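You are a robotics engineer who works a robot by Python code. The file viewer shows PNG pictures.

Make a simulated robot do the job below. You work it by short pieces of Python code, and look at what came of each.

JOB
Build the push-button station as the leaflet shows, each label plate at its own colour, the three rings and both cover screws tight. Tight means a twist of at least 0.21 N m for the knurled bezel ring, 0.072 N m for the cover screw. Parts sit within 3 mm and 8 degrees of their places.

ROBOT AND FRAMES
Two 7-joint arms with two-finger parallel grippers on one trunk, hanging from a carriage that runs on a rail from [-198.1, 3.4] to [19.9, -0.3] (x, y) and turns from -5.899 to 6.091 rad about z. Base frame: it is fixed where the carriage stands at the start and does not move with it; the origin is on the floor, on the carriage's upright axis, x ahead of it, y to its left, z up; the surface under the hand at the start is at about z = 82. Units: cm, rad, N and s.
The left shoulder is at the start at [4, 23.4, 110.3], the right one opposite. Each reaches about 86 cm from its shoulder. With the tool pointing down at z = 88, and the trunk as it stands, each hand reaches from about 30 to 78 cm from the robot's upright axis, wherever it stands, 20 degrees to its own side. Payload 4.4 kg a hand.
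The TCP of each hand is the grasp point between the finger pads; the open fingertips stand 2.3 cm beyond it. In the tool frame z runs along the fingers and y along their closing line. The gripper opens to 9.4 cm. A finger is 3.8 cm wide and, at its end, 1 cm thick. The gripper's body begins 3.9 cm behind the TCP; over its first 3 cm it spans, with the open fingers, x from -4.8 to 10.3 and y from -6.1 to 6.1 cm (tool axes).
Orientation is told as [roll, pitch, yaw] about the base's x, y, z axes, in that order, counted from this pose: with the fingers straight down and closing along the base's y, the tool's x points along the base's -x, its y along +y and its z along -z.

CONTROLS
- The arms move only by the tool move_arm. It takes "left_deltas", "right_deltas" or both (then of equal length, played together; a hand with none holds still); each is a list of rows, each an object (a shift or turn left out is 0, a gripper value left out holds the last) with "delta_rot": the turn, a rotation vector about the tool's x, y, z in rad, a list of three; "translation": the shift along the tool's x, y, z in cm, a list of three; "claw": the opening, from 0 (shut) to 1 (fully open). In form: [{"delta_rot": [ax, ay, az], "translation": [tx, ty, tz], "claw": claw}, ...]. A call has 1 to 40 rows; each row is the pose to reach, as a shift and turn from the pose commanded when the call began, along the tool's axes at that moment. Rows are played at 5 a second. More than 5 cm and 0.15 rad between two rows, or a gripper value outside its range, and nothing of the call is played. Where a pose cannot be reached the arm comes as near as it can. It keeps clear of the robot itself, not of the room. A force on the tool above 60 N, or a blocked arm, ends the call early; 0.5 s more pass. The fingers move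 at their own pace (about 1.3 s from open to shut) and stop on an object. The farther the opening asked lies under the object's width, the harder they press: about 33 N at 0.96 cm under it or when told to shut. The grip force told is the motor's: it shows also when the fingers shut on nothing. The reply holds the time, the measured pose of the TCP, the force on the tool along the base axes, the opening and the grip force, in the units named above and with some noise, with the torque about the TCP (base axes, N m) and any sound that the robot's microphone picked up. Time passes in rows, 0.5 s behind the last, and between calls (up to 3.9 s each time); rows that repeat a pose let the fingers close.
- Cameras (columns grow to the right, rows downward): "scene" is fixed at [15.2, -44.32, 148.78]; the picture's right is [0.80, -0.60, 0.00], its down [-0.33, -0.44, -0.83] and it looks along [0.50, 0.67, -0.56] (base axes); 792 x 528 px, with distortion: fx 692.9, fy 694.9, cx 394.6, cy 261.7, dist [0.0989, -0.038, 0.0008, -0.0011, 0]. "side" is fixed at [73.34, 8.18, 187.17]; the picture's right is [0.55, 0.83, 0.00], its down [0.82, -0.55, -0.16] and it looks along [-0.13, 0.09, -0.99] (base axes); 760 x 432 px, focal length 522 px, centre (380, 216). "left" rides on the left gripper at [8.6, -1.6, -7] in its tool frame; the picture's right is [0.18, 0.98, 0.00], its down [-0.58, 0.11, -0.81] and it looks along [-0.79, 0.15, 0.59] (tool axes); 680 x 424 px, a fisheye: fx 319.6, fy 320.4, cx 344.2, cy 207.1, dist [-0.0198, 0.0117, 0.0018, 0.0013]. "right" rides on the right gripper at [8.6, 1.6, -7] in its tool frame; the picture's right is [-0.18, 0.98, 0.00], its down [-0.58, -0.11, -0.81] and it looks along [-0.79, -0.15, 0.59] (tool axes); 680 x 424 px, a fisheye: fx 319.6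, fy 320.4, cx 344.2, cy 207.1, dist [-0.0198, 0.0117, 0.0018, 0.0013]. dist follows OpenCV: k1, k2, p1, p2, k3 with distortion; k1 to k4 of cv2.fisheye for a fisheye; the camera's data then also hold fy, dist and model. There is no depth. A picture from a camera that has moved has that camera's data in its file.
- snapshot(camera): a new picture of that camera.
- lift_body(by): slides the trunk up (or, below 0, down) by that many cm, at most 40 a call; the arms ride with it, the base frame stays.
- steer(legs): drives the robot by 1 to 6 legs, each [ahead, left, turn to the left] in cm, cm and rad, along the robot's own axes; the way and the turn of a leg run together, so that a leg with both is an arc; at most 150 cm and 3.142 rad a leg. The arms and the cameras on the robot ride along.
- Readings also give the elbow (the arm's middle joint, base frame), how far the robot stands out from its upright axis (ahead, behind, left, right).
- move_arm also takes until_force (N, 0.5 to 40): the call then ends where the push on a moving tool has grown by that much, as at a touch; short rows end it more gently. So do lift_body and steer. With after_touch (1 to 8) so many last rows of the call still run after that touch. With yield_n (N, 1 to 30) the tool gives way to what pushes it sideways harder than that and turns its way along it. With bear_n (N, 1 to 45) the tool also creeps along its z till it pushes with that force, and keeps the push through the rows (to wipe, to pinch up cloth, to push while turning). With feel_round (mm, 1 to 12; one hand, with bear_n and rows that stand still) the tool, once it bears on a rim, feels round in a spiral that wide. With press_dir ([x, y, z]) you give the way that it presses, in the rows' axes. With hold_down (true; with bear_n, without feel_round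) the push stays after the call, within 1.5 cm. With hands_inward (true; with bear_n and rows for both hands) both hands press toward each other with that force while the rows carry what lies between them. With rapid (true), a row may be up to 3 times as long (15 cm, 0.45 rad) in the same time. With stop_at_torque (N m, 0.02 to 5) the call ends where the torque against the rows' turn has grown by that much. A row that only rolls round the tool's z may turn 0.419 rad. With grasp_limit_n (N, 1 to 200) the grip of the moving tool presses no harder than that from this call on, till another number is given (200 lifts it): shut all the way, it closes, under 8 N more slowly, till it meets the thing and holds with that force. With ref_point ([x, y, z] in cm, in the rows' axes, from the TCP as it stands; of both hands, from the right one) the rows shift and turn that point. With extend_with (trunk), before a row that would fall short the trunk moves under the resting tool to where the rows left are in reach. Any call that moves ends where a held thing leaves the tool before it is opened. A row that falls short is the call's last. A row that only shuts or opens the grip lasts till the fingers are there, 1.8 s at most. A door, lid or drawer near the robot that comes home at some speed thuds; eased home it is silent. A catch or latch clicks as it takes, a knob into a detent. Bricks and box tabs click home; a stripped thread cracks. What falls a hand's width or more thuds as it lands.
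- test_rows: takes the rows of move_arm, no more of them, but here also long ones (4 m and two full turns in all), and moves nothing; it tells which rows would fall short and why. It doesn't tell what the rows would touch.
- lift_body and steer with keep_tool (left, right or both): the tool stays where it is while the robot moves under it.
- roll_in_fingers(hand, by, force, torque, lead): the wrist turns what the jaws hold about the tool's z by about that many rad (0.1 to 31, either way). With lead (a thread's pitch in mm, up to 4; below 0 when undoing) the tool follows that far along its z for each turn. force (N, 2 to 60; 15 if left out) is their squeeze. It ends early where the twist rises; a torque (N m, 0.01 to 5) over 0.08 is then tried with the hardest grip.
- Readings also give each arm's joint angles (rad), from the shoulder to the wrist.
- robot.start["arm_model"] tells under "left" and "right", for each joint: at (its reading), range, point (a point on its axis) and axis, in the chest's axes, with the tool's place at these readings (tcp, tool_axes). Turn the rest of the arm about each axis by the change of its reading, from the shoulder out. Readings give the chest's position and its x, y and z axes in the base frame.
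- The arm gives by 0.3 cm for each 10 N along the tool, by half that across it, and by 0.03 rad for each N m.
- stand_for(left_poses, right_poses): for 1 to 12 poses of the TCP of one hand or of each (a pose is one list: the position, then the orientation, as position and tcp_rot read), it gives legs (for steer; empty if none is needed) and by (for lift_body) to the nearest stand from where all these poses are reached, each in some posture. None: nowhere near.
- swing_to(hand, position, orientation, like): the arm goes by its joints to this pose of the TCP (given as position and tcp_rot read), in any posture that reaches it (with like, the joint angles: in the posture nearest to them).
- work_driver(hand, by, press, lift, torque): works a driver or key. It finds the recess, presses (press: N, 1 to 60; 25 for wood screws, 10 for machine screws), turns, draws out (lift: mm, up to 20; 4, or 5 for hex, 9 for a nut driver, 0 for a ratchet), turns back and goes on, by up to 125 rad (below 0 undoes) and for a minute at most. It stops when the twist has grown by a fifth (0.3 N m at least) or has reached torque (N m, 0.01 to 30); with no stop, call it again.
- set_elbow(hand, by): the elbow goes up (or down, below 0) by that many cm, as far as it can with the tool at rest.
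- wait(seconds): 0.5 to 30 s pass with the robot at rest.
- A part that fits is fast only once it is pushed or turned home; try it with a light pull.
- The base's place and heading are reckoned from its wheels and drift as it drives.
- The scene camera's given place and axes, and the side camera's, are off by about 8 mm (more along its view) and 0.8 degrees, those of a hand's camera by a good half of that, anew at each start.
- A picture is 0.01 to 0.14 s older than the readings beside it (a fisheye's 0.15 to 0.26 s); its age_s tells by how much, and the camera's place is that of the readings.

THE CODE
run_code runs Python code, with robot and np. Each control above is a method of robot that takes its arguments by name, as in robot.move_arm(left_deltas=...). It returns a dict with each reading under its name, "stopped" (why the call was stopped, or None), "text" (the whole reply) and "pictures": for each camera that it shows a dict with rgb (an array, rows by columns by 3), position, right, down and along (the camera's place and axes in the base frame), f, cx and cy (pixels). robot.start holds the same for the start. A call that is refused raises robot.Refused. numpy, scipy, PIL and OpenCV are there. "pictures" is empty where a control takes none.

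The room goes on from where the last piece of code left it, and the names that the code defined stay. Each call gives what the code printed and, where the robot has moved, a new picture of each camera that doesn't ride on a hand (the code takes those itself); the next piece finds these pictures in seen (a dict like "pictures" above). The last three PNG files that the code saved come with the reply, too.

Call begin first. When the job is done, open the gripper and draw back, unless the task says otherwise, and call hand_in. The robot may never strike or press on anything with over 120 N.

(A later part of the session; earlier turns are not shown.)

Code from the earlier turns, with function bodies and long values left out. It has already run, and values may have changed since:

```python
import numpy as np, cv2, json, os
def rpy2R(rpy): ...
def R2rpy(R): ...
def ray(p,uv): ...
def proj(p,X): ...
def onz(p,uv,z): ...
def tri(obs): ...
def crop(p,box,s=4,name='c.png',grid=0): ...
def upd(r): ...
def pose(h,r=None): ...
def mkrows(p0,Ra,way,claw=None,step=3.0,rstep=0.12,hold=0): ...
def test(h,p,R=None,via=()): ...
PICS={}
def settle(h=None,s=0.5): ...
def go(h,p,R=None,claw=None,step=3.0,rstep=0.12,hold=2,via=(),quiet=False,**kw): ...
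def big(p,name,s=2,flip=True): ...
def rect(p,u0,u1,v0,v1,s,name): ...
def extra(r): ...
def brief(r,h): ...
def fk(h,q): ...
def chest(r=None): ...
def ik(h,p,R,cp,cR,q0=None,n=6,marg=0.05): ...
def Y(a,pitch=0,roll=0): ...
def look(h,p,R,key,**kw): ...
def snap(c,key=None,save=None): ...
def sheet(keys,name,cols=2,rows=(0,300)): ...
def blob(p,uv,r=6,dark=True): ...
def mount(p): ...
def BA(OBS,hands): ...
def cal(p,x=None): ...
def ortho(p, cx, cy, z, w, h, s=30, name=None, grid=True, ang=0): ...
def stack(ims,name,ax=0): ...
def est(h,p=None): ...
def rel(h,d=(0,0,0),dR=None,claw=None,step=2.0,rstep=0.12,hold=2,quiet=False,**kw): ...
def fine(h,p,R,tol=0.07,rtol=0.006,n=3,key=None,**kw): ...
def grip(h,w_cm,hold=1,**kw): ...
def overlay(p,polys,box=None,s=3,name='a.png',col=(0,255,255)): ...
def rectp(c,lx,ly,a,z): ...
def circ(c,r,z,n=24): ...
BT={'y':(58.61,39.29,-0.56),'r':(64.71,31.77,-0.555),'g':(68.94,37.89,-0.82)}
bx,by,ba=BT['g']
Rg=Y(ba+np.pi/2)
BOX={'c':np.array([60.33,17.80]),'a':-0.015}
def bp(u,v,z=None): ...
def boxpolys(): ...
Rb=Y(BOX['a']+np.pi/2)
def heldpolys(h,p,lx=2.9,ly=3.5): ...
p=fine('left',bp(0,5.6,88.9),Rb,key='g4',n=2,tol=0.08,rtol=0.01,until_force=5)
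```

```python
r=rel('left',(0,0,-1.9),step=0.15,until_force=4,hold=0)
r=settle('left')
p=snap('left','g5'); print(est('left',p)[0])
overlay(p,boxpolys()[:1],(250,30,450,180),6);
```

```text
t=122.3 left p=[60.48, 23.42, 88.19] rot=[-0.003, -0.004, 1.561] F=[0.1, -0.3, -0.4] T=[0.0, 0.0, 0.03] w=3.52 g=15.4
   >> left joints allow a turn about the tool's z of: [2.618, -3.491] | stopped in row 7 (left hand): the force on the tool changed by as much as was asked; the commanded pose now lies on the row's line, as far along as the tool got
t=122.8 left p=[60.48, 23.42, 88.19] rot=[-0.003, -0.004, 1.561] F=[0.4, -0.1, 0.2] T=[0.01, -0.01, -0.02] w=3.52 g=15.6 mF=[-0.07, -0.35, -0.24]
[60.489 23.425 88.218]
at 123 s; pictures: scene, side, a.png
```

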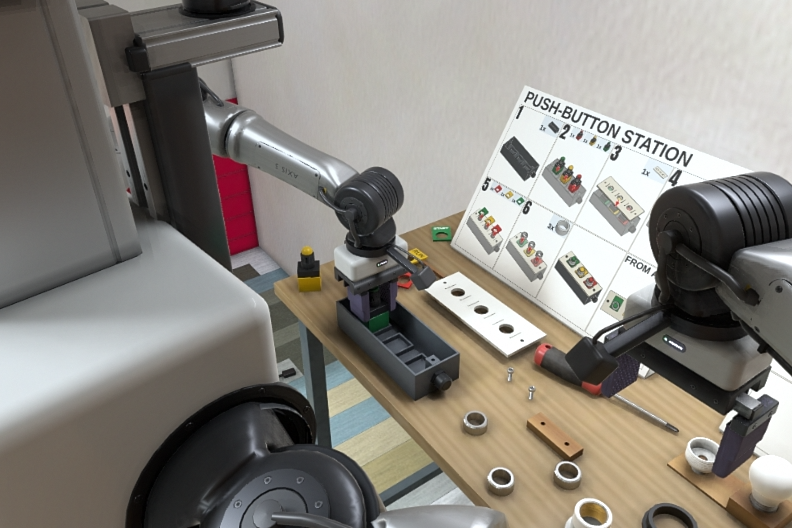

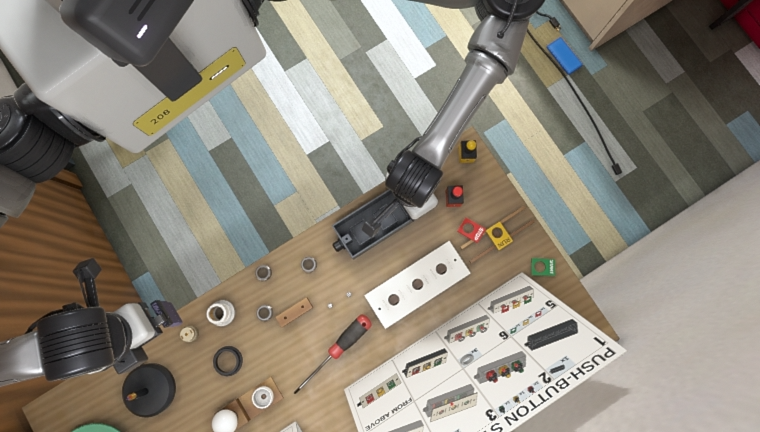

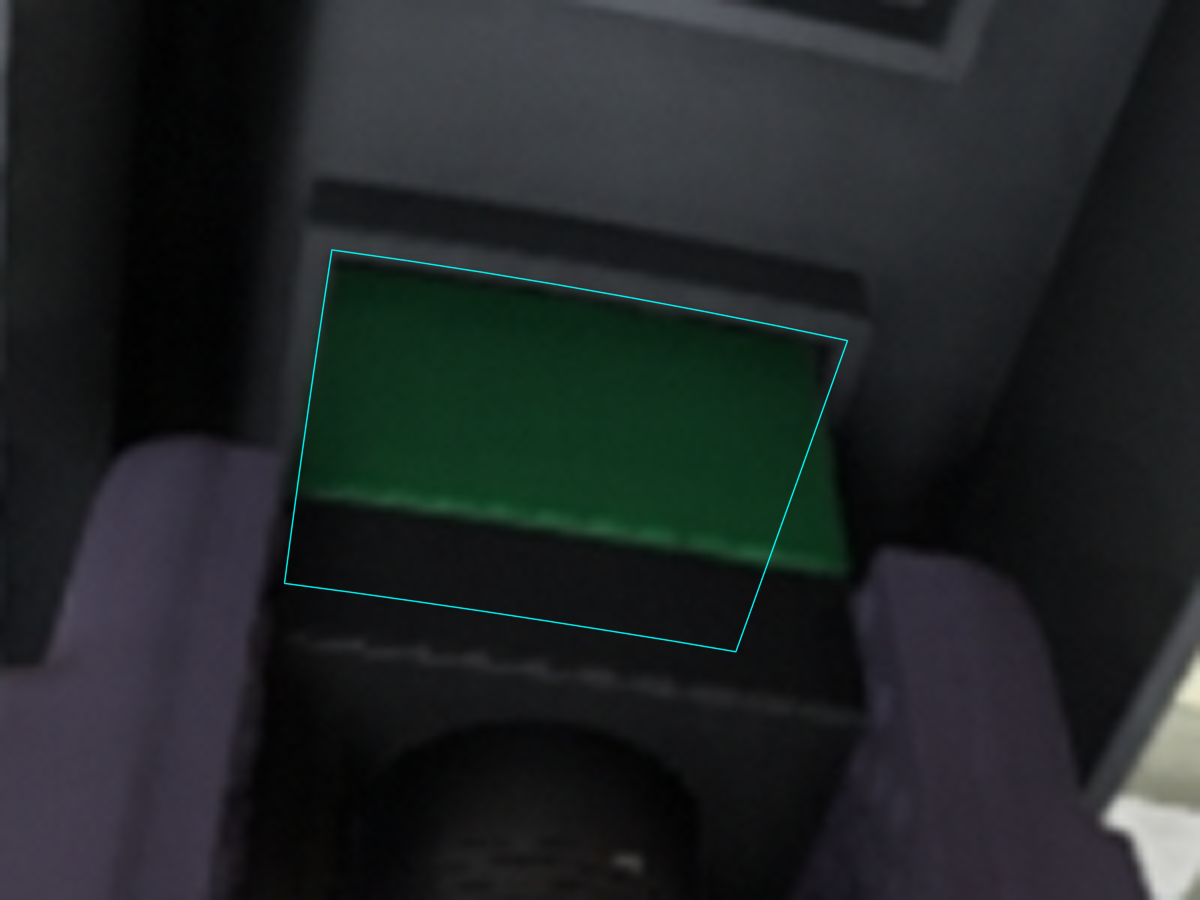

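```python
r=rel('left',(-0.11,0,0.1),hold=2)
r=rel('left',(0,0,-1.3),step=0.12,until_force=4,hold=0)
r=settle('left')
p=snap('left','g5'); print(est('left',p)[0])
overlay(p,boxpolys()[:1],(250,30,450,180),6);
```

```text
t=123.4 left p=[60.34, 23.43, 88.42] rot=[-0.001, -0.007, 1.56] F=[0.4, 0.6, -0.1] T=[-0.03, -0.01, 0.01] w=3.52 g=15.6 mF=[0.44, -0.18, -0.17]
   >> left joints allow a turn about the tool's z of: [2.618, -3.491]
t=125.8 left p=[60.52, 23.46, 87.62] rot=[-0.001, -0.004, 1.56] F=[-0.2, -0.4, 0.3] T=[-0.02, 0.02, 0.01] w=3.52 g=15.9
   >> left joints allow a turn about the tool's z of: [2.618, -3.491] | stopped in row 10 (left hand): the force on the tool changed by as much as was asked; the commanded pose now lies on the row's line, as far along as the tool got
t=126.4 left p=[60.51, 23.37, 87.63] rot=[-0.004, -0.006, 1.561] F=[0.1, 0.9, 0.3] T=[0.0, -0.01, -0.02] w=3.52 g=15.7 mF=[0.18, -0.19, 0.21]
[60.478 23.304 87.643]
at 126 s; pictures: scene, side, a.png
```

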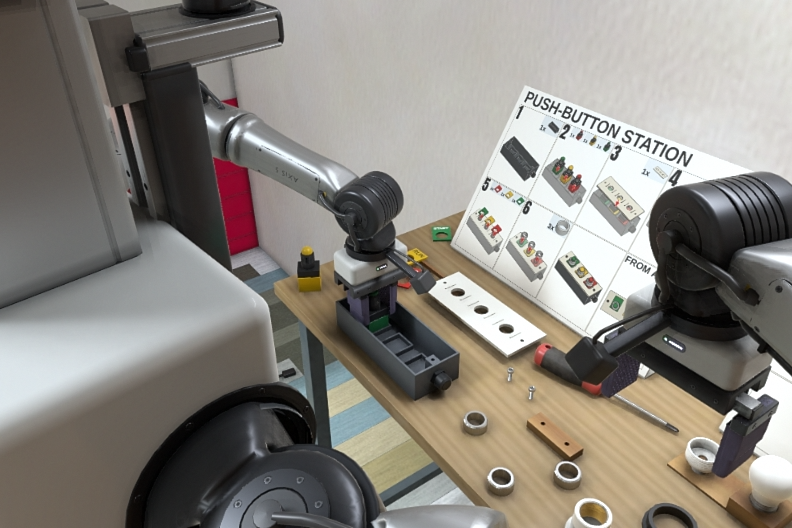

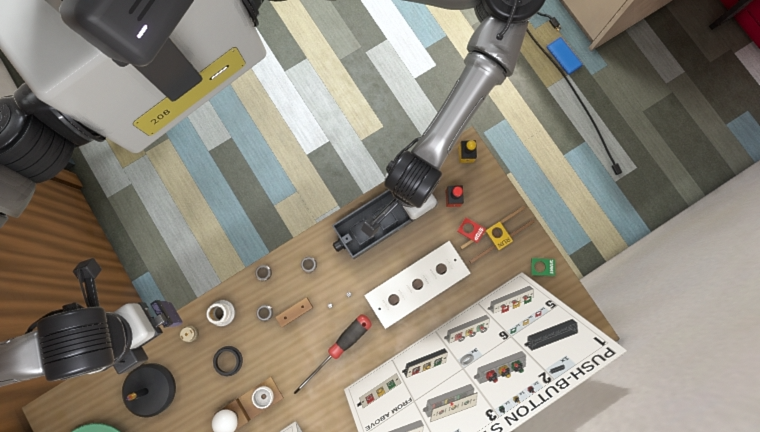

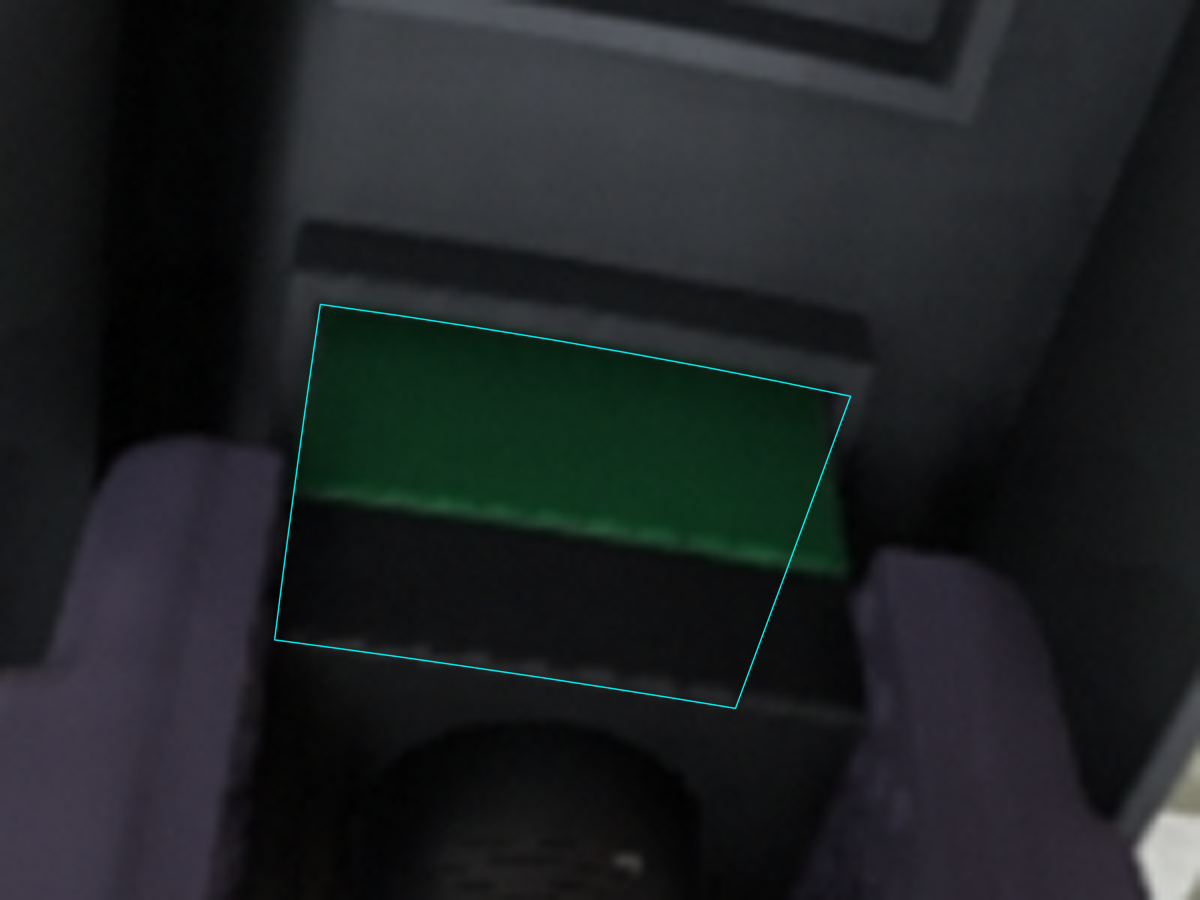

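```python
r=rel('left',(0,0,-0.7),step=0.1,until_force=10,hold=0)
r=settle('left')
grip('left',4.2)
rel('left',(0,0,5.5),step=1.5)
p=snap('left','g6'); overlay(p,boxpolys(),(200,0,480,240),4,'a.png')
bx,by,ba=BT['y']; Rg=Y(ba+np.pi/2)
go('left',[bx,by,94],Rg,claw=0.62,via=[([60.4,24,96],Rb),([bx,by,96],Rg)])
p=fine('left',[bx,by,92.5],Rg,key='y0',n=2)
overlay(p,[rectp((bx,by),3.5,2.9,ba,86.3),rectp((bx,by),3.5,2.9,ba,82.1),circ((bx,by),0.9,89.4)],(200,0,480,240),4,'b.png');
```

```text
t=128.1 left p=[60.53, 23.37, 87.62] rot=[0.0, -0.003, 1.558] F=[-0.1, 0.0, 1.0] T=[0.01, 0.01, -0.01] w=3.52 g=15.8
   >> left joints allow a turn about the tool's z of: [2.618, -3.491] | stopped in row 6 (left hand): the force on the tool changed by as much as was asked; the commanded pose now lies on the row's line, as far along as the tool got
t=128.6 left p=[60.53, 23.38, 87.62] rot=[0.0, -0.003, 1.558] F=[0.9, 0.5, 0.1] T=[-0.01, -0.02, -0.01] w=3.52 g=15.3 mF=[-0.04, -0.24, 0.65]
t=129.5 left p=[60.53, 23.38, 87.62] rot=[0.0, -0.003, 1.558] F=[-0.4, -0.1, 0.8] T=[0.02, 0.03, 0.02] w=4.24 g=0.0 mF=[0.2, -0.27, 0.18]
   >> left joints allow a turn about the tool's z of: [2.618, -3.491]
t=130.8 left p=[60.39, 23.42, 93.23] rot=[0.0, -0.003, 1.558] F=[0.1, -0.6, -0.7] T=[0.02, -0.01, 0.01] w=4.24 g=0.2 mF=[-0.11, 0.09, 0.69]
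   >> left joints allow a turn about the tool's z of: [2.443, -3.316]
t=133.2 left p=[58.66, 39.19, 93.83] rot=[-0.001, 0.002, 1.011] F=[0.2, -0.8, -0.5] T=[0.02, 0.0, -0.02] w=5.85 g=0.1 mF=[-0.35, 0.26, -0.38]
   >> left joints allow a turn about the tool's z of: [1.571, -4.363]
fine 2 err [-0.012  0.035  0.13 ] [-0.003 -0.     0.002]
at 135 s; pictures: scene, side, a.png, b.png
```

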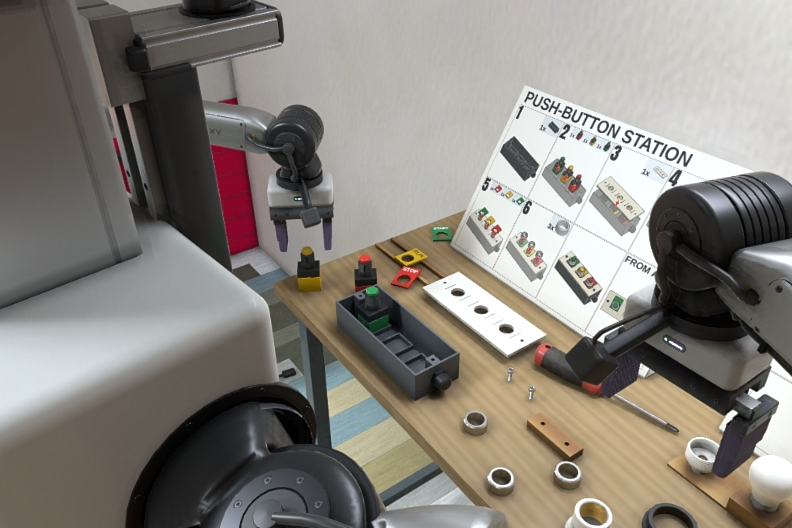

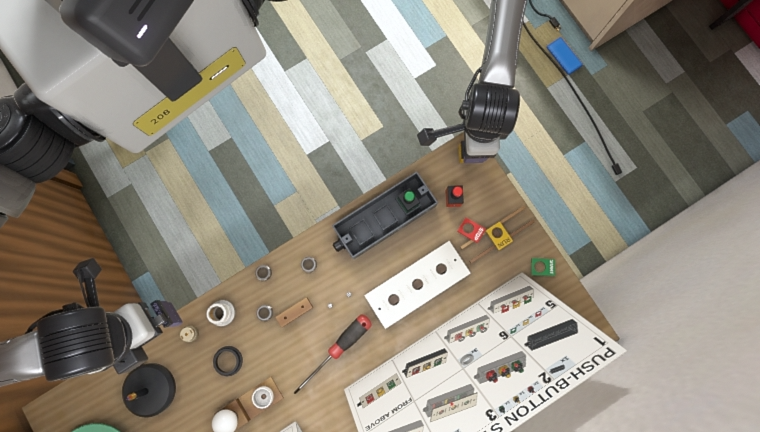

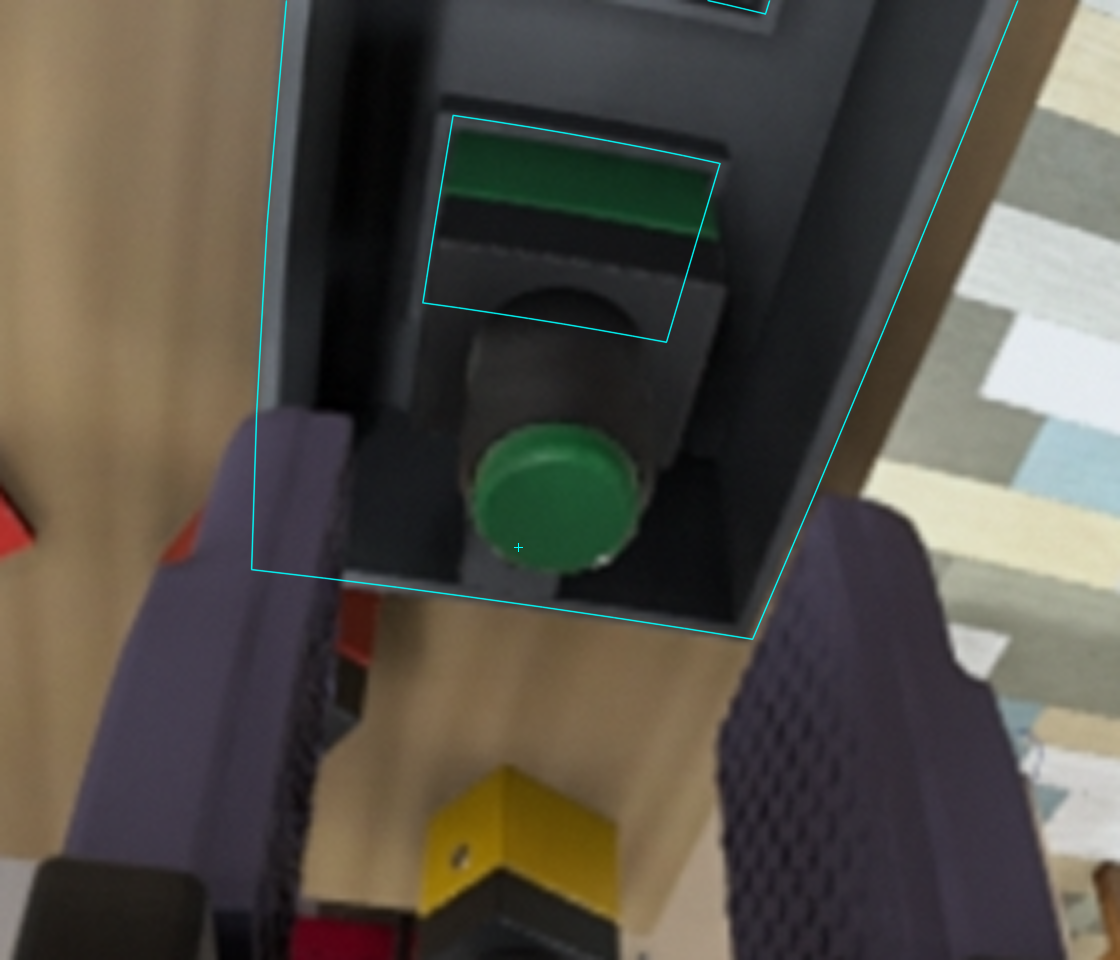

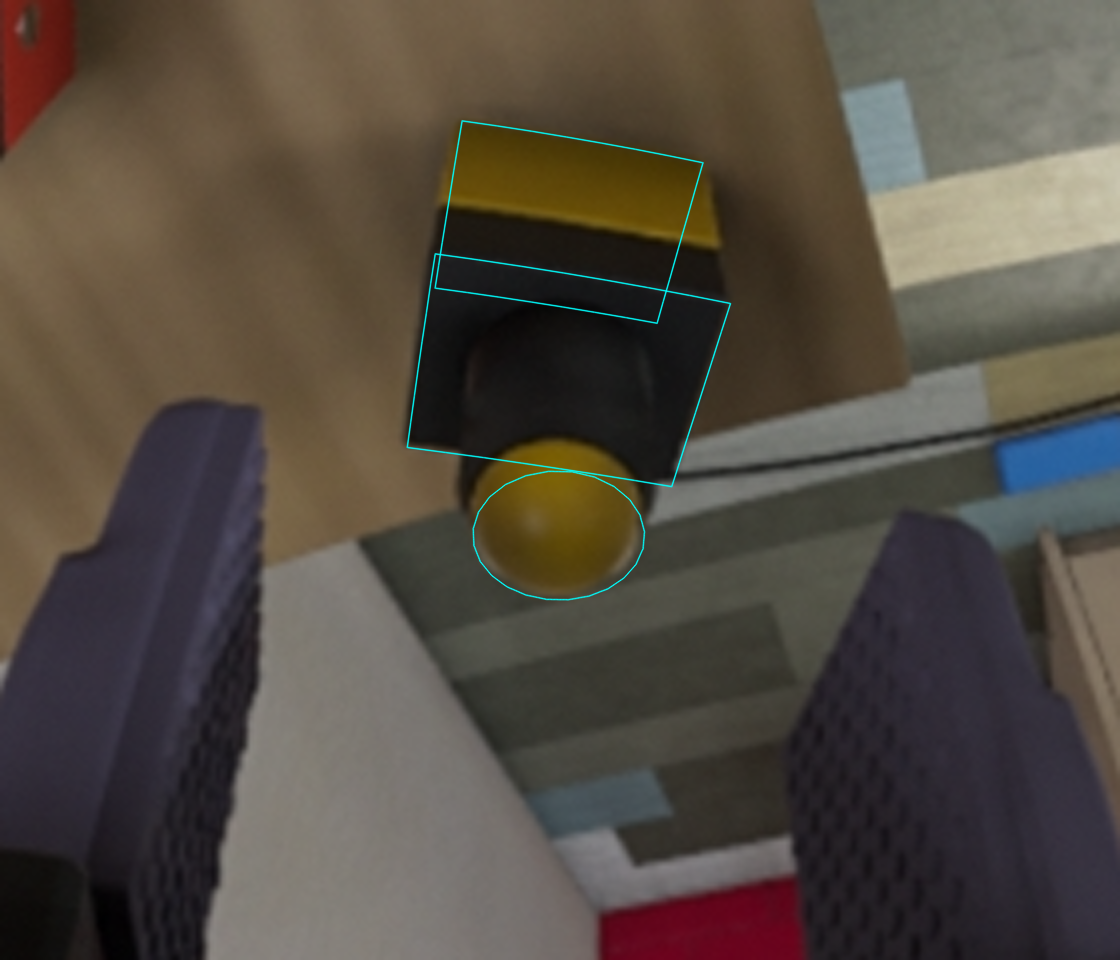

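```python
def pickbtn(c):
    bx,by,ba=BT[c]; Rg=Y(ba+np.pi/2)
    go('left',[bx,by,87.3],Rg,step=1.5,until_force=8,quiet=True)
    fine('left',[bx,by,87.3],Rg,n=2,rtol=0.008)
    grip('left',0,grasp_limit_n=18,hold=2)
    p=snap('left',c+'2'); print('picked at',est('left',p)[0])
    go('left',[bx,by,96.8],Rg,step=2,quiet=True,hold=0)
def overpocket(v,key):
    go('left',bp(0,v,96.8),Rb,step=2.5,quiet=True)
    go('left',bp(0,v,92),Rb,step=1.5,until_force=5,quiet=True)
    go('left',bp(0,v,88.7),Rb,step=1.0,until_force=5)
    p=fine('left',bp(-0.03,v,88.7),Rb,key=key,n=2,tol=0.08,rtol=0.01,until_force=5)
    overlay(p,[rectp(bp(0,v),3.8,3.2,BOX['a'],83.15)],(250,30,450,180),6)
pickbtn('y'); overpocket(0,'y4')
```

```text
fine 2 err [-0.111  0.007  0.085] [-0.003 -0.    -0.007]
t=141.3 left p=[58.75, 39.31, 87.15] rot=[-0.008, -0.001, 1.019] F=[-0.6, -0.8, 0.1] T=[0.0, -0.01, -0.04] w=3.53 g=15.7 mF=[0.15, -0.11, -0.06]
   >> left joints allow a turn about the tool's z of: [1.571, -4.363]
picked at [58.67  39.249 87.178]
t=149.4 left p=[60.46, 17.73, 88.65] rot=[0.004, -0.003, 1.555] F=[0.0, -0.6, -1.0] T=[0.01, 0.04, 0.01] w=3.53 g=16.1 mF=[0.21, -0.45, -0.71]
   >> left joints allow a turn about the tool's z of: [2.618, -3.316]
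fine 2 err [-0.066 -0.108 -0.109] [-0.002 -0.003  0.001]
at 151 s; pictures: scene, side, a.png
```

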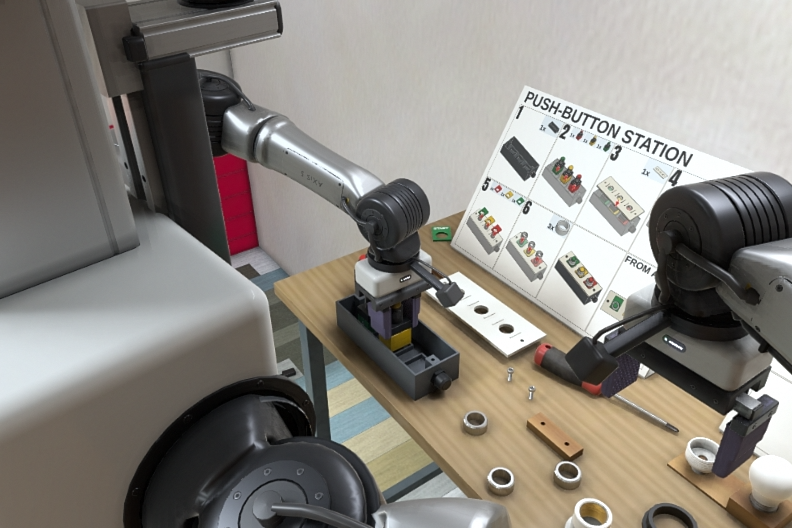

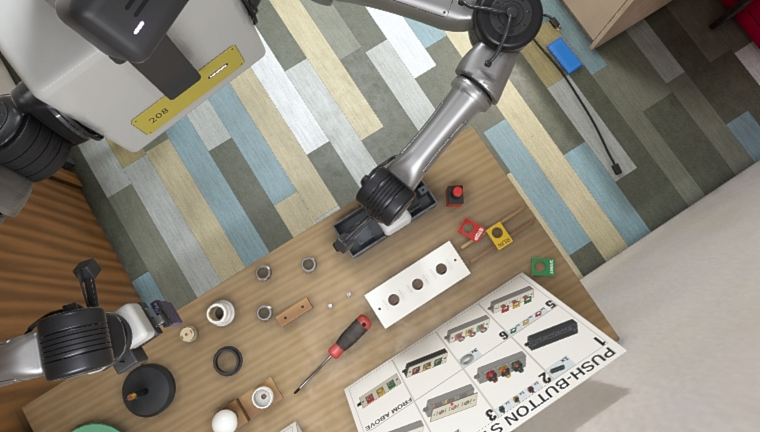

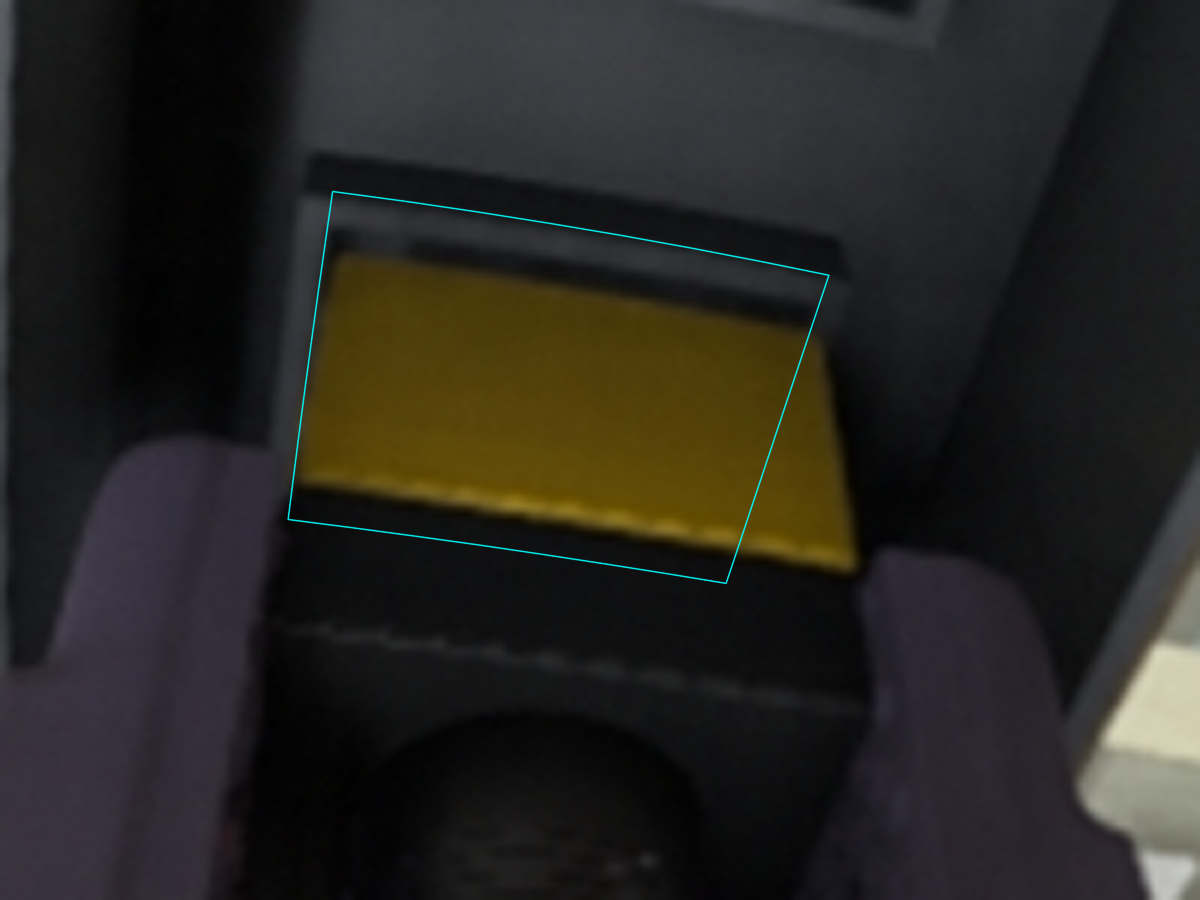

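```python
r=rel('left',(0,0.2,-0.35),step=0.2,hold=3,until_force=4)
p=snap('left','y5'); print(est('left',p)[0])
def bright(p,g=0.6): 
    q=dict(p); q['rgb']=(255*(p['rgb']/255.)**g).astype(np.uint8); return q
overlay(bright(p),[],(250,30,450,180),6);
```

```text
t=152.8 left p=[60.3, 18.11, 88.44] rot=[0.002, -0.001, 1.555] F=[-0.1, -0.1, -0.3] T=[-0.01, 0.02, -0.03] w=3.53 g=15.6 mF=[-0.04, -0.44, -0.56]
   >> left joints allow a turn about the tool's z of: [2.618, -3.316]
[60.257 18.064 88.474]
at 153 s; pictures: scene, side, a.png
```

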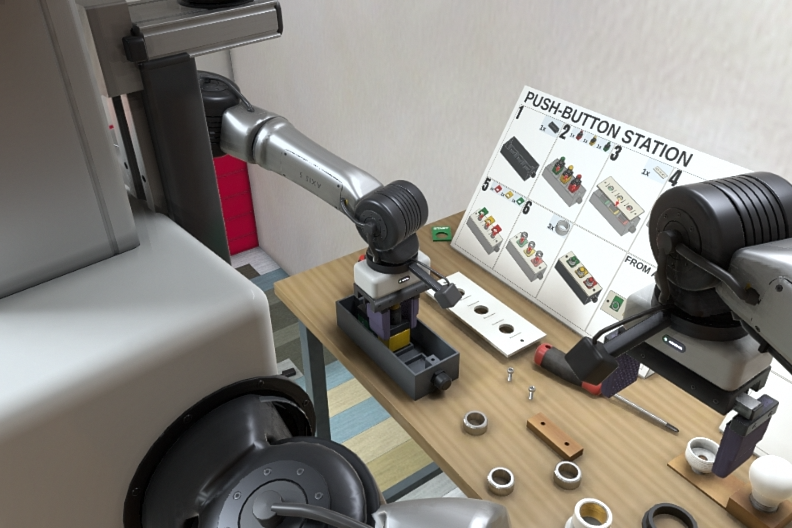

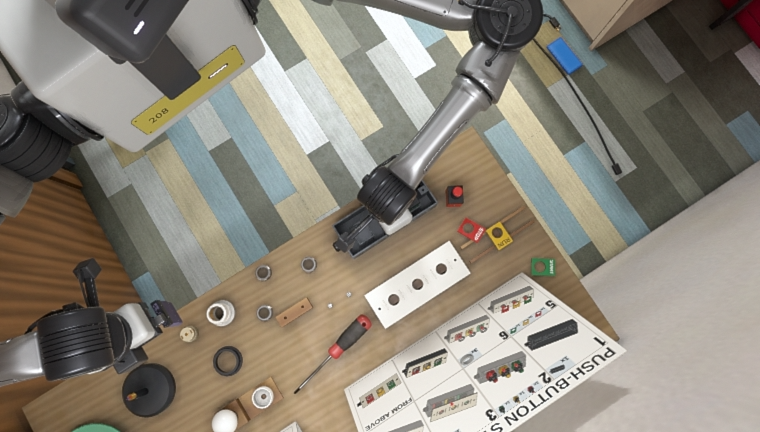

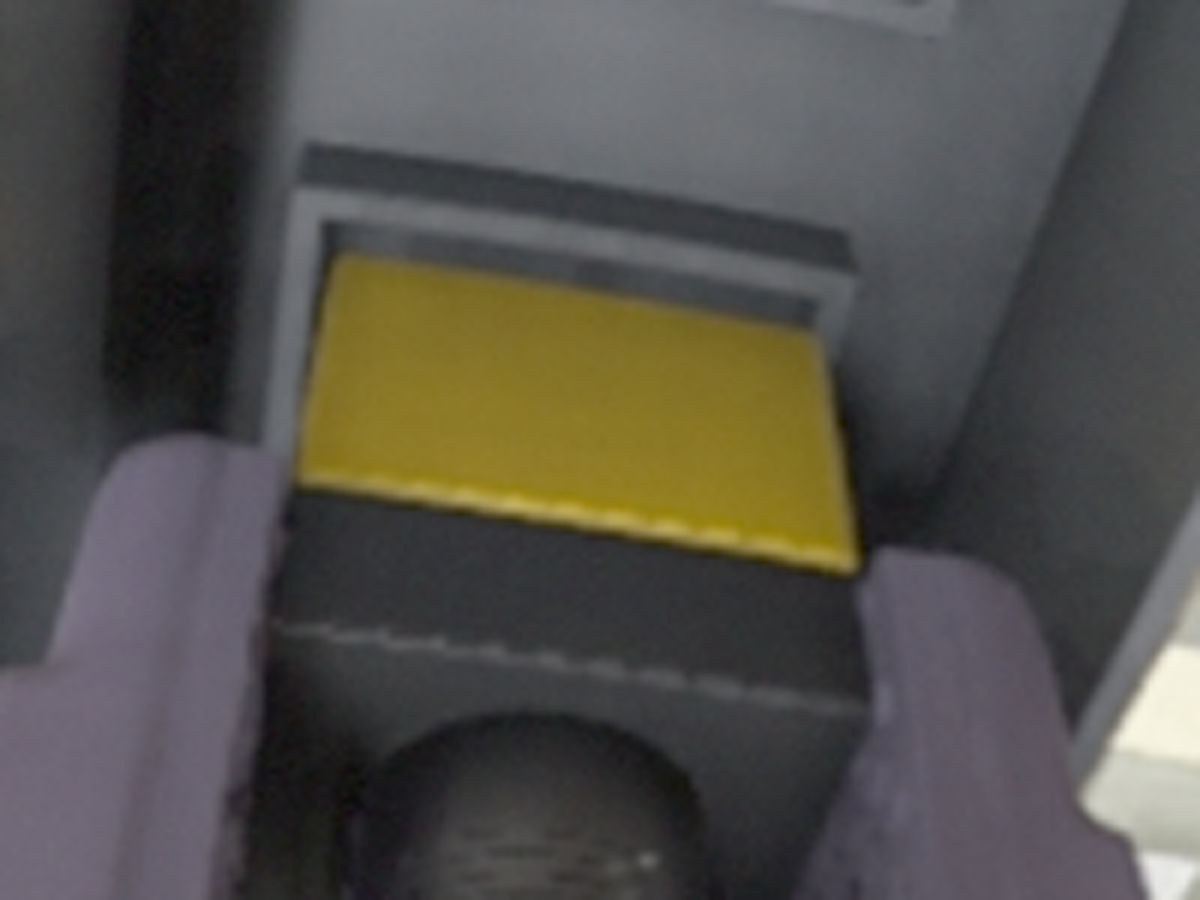

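```python
def seat(d=(0,0),depth=1.4,key='s'):
    p0,Ra=pose('left')
    r=go('left',p0+np.r_[d,-depth],Ra,step=0.12,via=[(p0+np.r_[d,-0.05],Ra)],until_force=4,hold=0)
    p=snap('left',key); t=est('left',p)[0]; print(t)
    overlay(bright(p),[],(250,30,450,180),5); return t
seat((0.03,0));
```

```text
t=154.4 left p=[60.33, 18.07, 88.15] rot=[0.002, -0.001, 1.555] F=[-0.2, -0.7, -0.5] T=[-0.02, -0.02, -0.04] w=3.53 g=15.9
   >> left joints allow a turn about the tool's z of: [2.618, -3.316] | stopped in row 6 (left hand): the force on the tool changed by as much as was asked; the commanded pose now lies on the row's line, as far along as the tool got
[60.296 18.083 88.174]
at 154 s; pictures: scene, side, a.png
```

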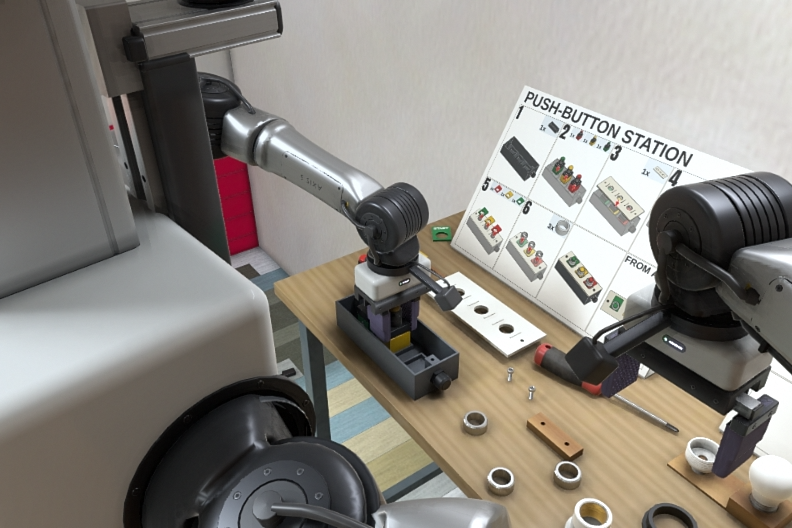

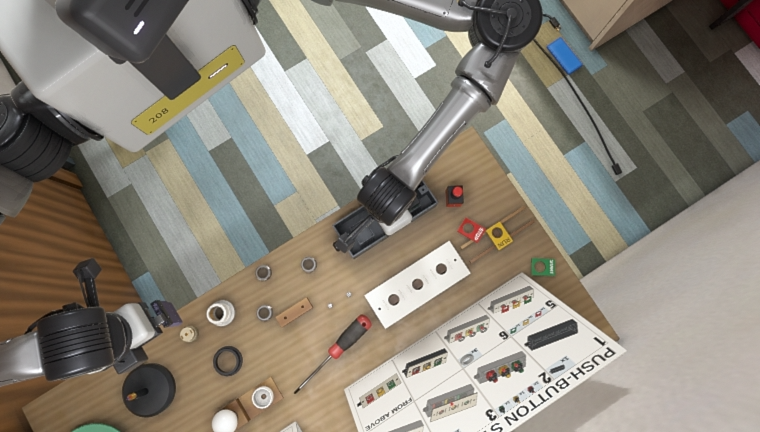

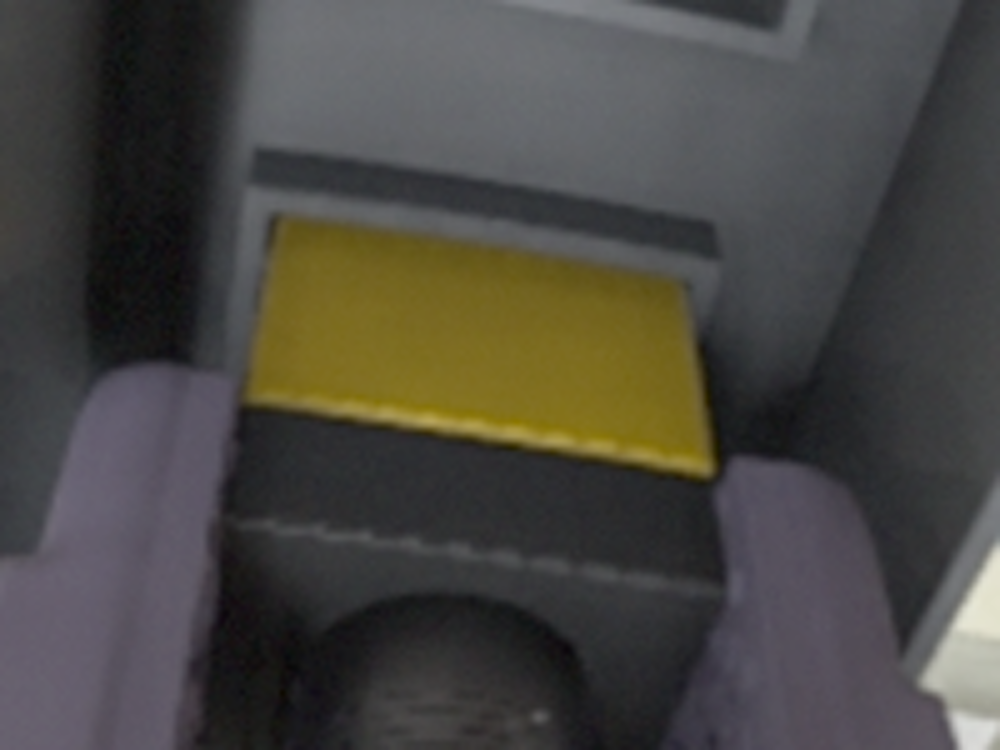

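```python
r=rel('left',(0,0.09,0.12),hold=2)
seat((0,0),1.1);
```

```text
t=155.1 left p=[60.24, 18.06, 88.19] rot=[0.002, -0.001, 1.555] F=[0.0, 0.4, -0.1] T=[0.04, 0.03, 0.04] w=3.53 g=15.9 mF=[-0.31, 0.19, -0.34]
   >> left joints allow a turn about the tool's z of: [2.618, -3.316]
t=157.6 left p=[60.32, 18.12, 87.59] rot=[0.002, -0.001, 1.555] F=[-0.3, 0.4, 1.0] T=[0.0, 0.01, 0.02] w=3.53 g=15.9
   >> left joints allow a turn about the tool's z of: [2.618, -3.316] | stopped in row 10 (left hand): the force on the tool changed by as much as was asked; the commanded pose now lies on the row's line, as far along as the tool got
[60.379 18.138 87.562]
at 158 s; pictures: scene, side, a.png
```

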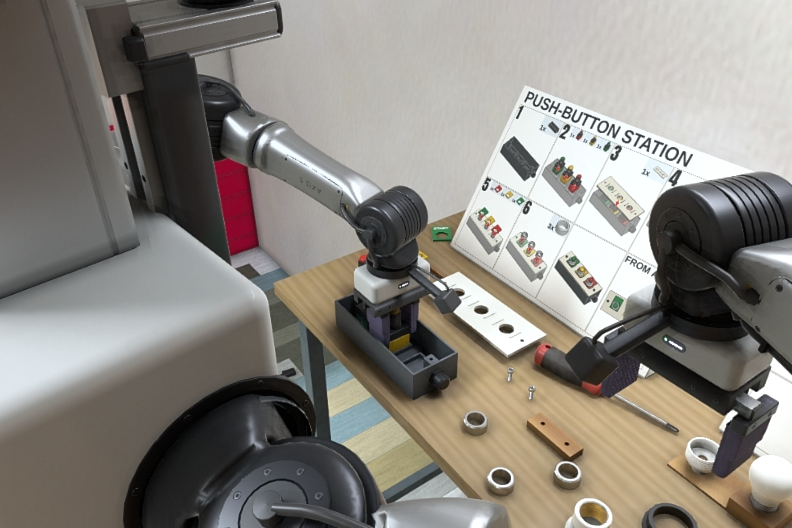

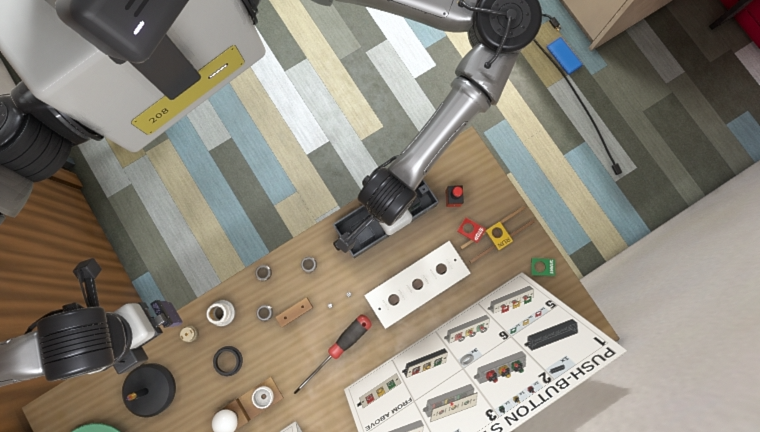

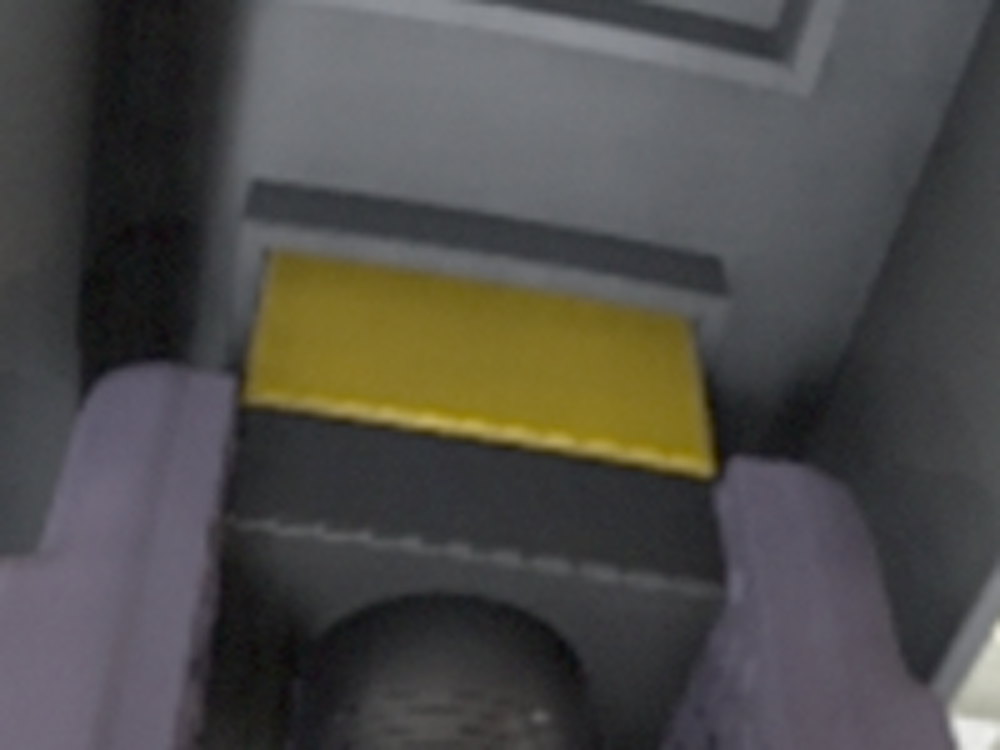

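```python
r=rel('left',(0,0,-0.6),step=0.1,until_force=8,hold=0)
grip('left',4.2)
rel('left',(0,0,7),step=1.5,quiet=True)
def measbox(keys,z=86.78,r=6,upd_=True):
    out=[]
    for k in keys:
        p=PICS[k]; q=cal(p); pts=[]
        for v in(-8.9,8.9):
            uv=proj(q,bp(0,v,z))[0]
            b=blob(p,uv,r); b=blob(p,b,r); pts.append(onz(q,b,z)[0])
        c=(pts[0]+pts[1])[:2]/2; d=pts[1]-pts[0]; a=-np.arctan2(d[0],d[1]); print(k,c,round(a,4),'len',np.linalg.norm(d).round(2)); out.append(np.r_[c,a])
    m=np.mean(out,0)
    if upd_: BOX['c']=m[:2]; BOX['a']=m[2]
look('left',[59,17,97],Y(0.1,0.15),'E0',claw=1.0)
look('left',[60,16,98],Y(-0.1,0.2),'E1')
measbox(['E0','E1'])
overlay(PICS['E1'],boxpolys(),(120,0,600,200),2.5,'a.png')
bx,by,ba=BT['r']; Rg=Y(ba+np.pi/2)
go('left',[bx,by,94],Rg,claw=0.62,via=[([bx,by,97],Rg)])
p=fine('left',[bx,by,92.5],Rg,key='r0',n=1)
overlay(p,[rectp((bx,by),3.5,2.9,ba,86.3),rectp((bx,by),3.5,2.9,ba,82.1),circ((bx,by),0.9,89.4)],(200,0,480,240),3,'b.png');
```

```text
t=158.9 left p=[60.34, 18.13, 87.59] rot=[0.002, -0.001, 1.555] F=[1.2, 0.5, 0.3] T=[0.03, 0.01, 0.02] w=3.53 g=15.9
   >> left joints allow a turn about the tool's z of: [2.618, -3.316] | stopped in row 4 (left hand): the force on the tool changed by as much as was asked; the commanded pose now lies on the row's line, as far along as the tool got
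t=159.9 left p=[60.29, 18.07, 87.59] rot=[0.002, -0.001, 1.555] F=[0.1, 0.5, 0.6] T=[-0.02, 0.02, -0.01] w=4.22 g=0.1 mF=[-0.29, 0.26, 0.5]
   >> left joints allow a turn about the tool's z of: [2.618, -3.316]
E0 [60.217 18.145] -0.0223 len 17.89
E1 [60.331 18.035] -0.0171 len 17.8
t=169.3 left p=[64.71, 32.0, 93.96] rot=[0.0, 0.001, 1.013] F=[0.2, -0.6, -0.4] T=[0.01, 0.01, -0.02] w=5.8 g=0.2 mF=[0.01, -0.32, -0.6]
   >> left joints allow a turn about the tool's z of: [1.745, -4.189]
fine 1 err [-0.107  0.011  0.123] [ 0.001  0.    -0.004]
at 170 s; pictures: scene, side, a.png, b.png
```

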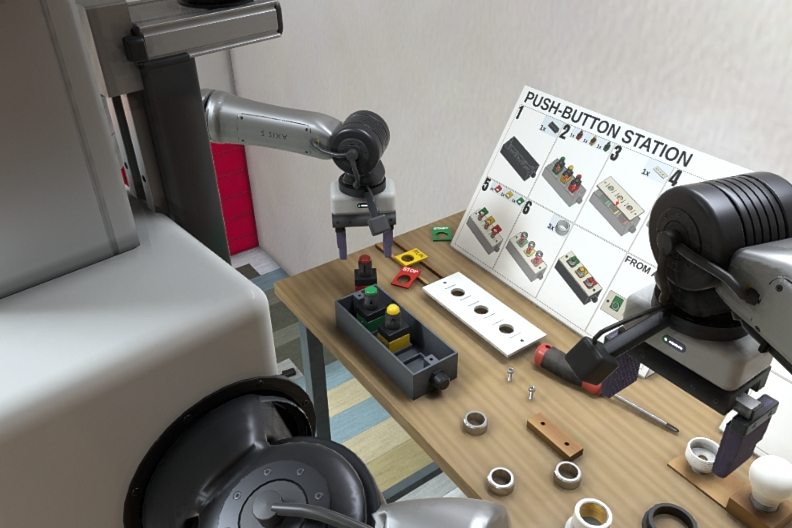

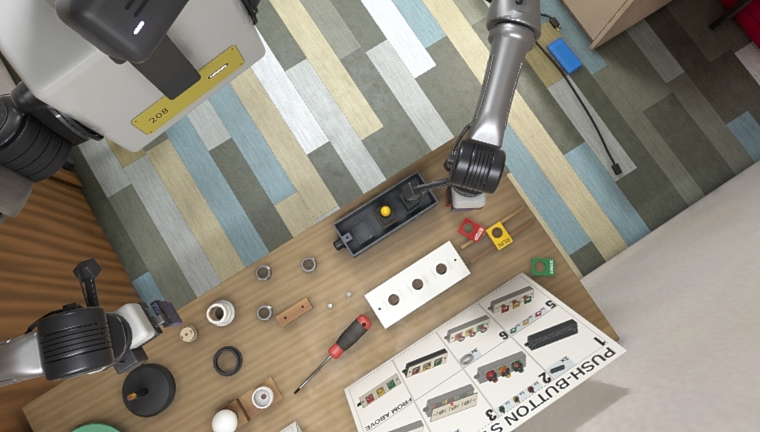

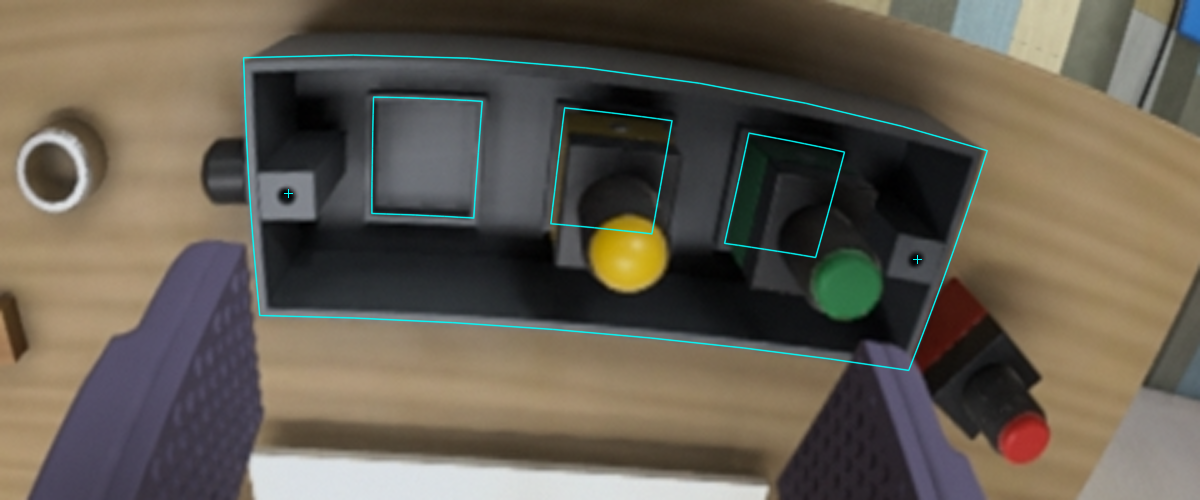

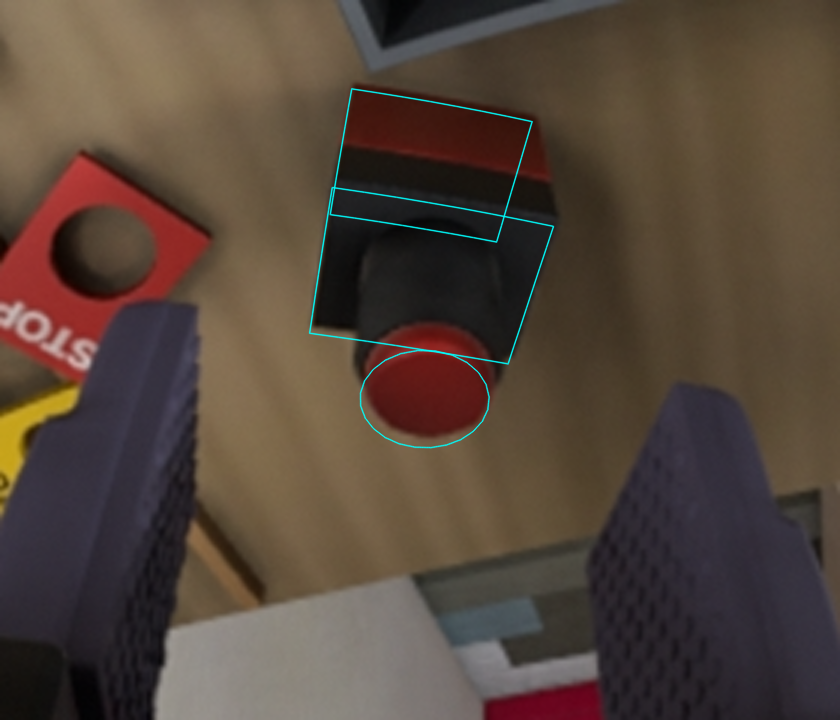

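```python
Rb=Y(BOX['a']+np.pi/2)
BT['r']=(64.68,31.72,-0.555)
pickbtn('r')
go('left',bp(0,-5.6,96.8),Rb,step=2.5,quiet=True)
go('left',bp(0,-5.6,92),Rb,step=1.5,until_force=5,quiet=True)
go('left',bp(0,-5.55,88.6),Rb,step=0.8,until_force=5)
p=snap('left','r4'); print(est('left',p)[0],bp(0,-5.6))
overlay(bright(p),[rectp(bp(0,-5.6),3.8,3.2,BOX['a'],83.15)],(250,30,450,180),6);
```

```text
fine 2 err [ 0.056 -0.094 -0.124] [-0.001 -0.    -0.003]
t=176.6 left p=[64.71, 31.8, 87.42] rot=[0.001, -0.001, 1.019] F=[-0.2, -0.1, 0.6] T=[-0.01, -0.02, 0.0] w=3.53 g=16.0 mF=[-0.11, -0.06, 0.21]
   >> left joints allow a turn about the tool's z of: [1.745, -4.189]
picked at [64.619 31.814 87.424]
t=184.5 left p=[60.38, 12.35, 88.7] rot=[-0.003, -0.004, 1.553] F=[-0.1, 0.1, -0.5] T=[-0.02, 0.0, 0.03] w=3.53 g=15.7 mF=[-0.01, 0.13, -0.89]
   >> left joints allow a turn about the tool's z of: [2.793, -3.316]
[60.324 12.367 88.649] [60.164 12.491]
at 185 s; pictures: scene, side, a.png
```

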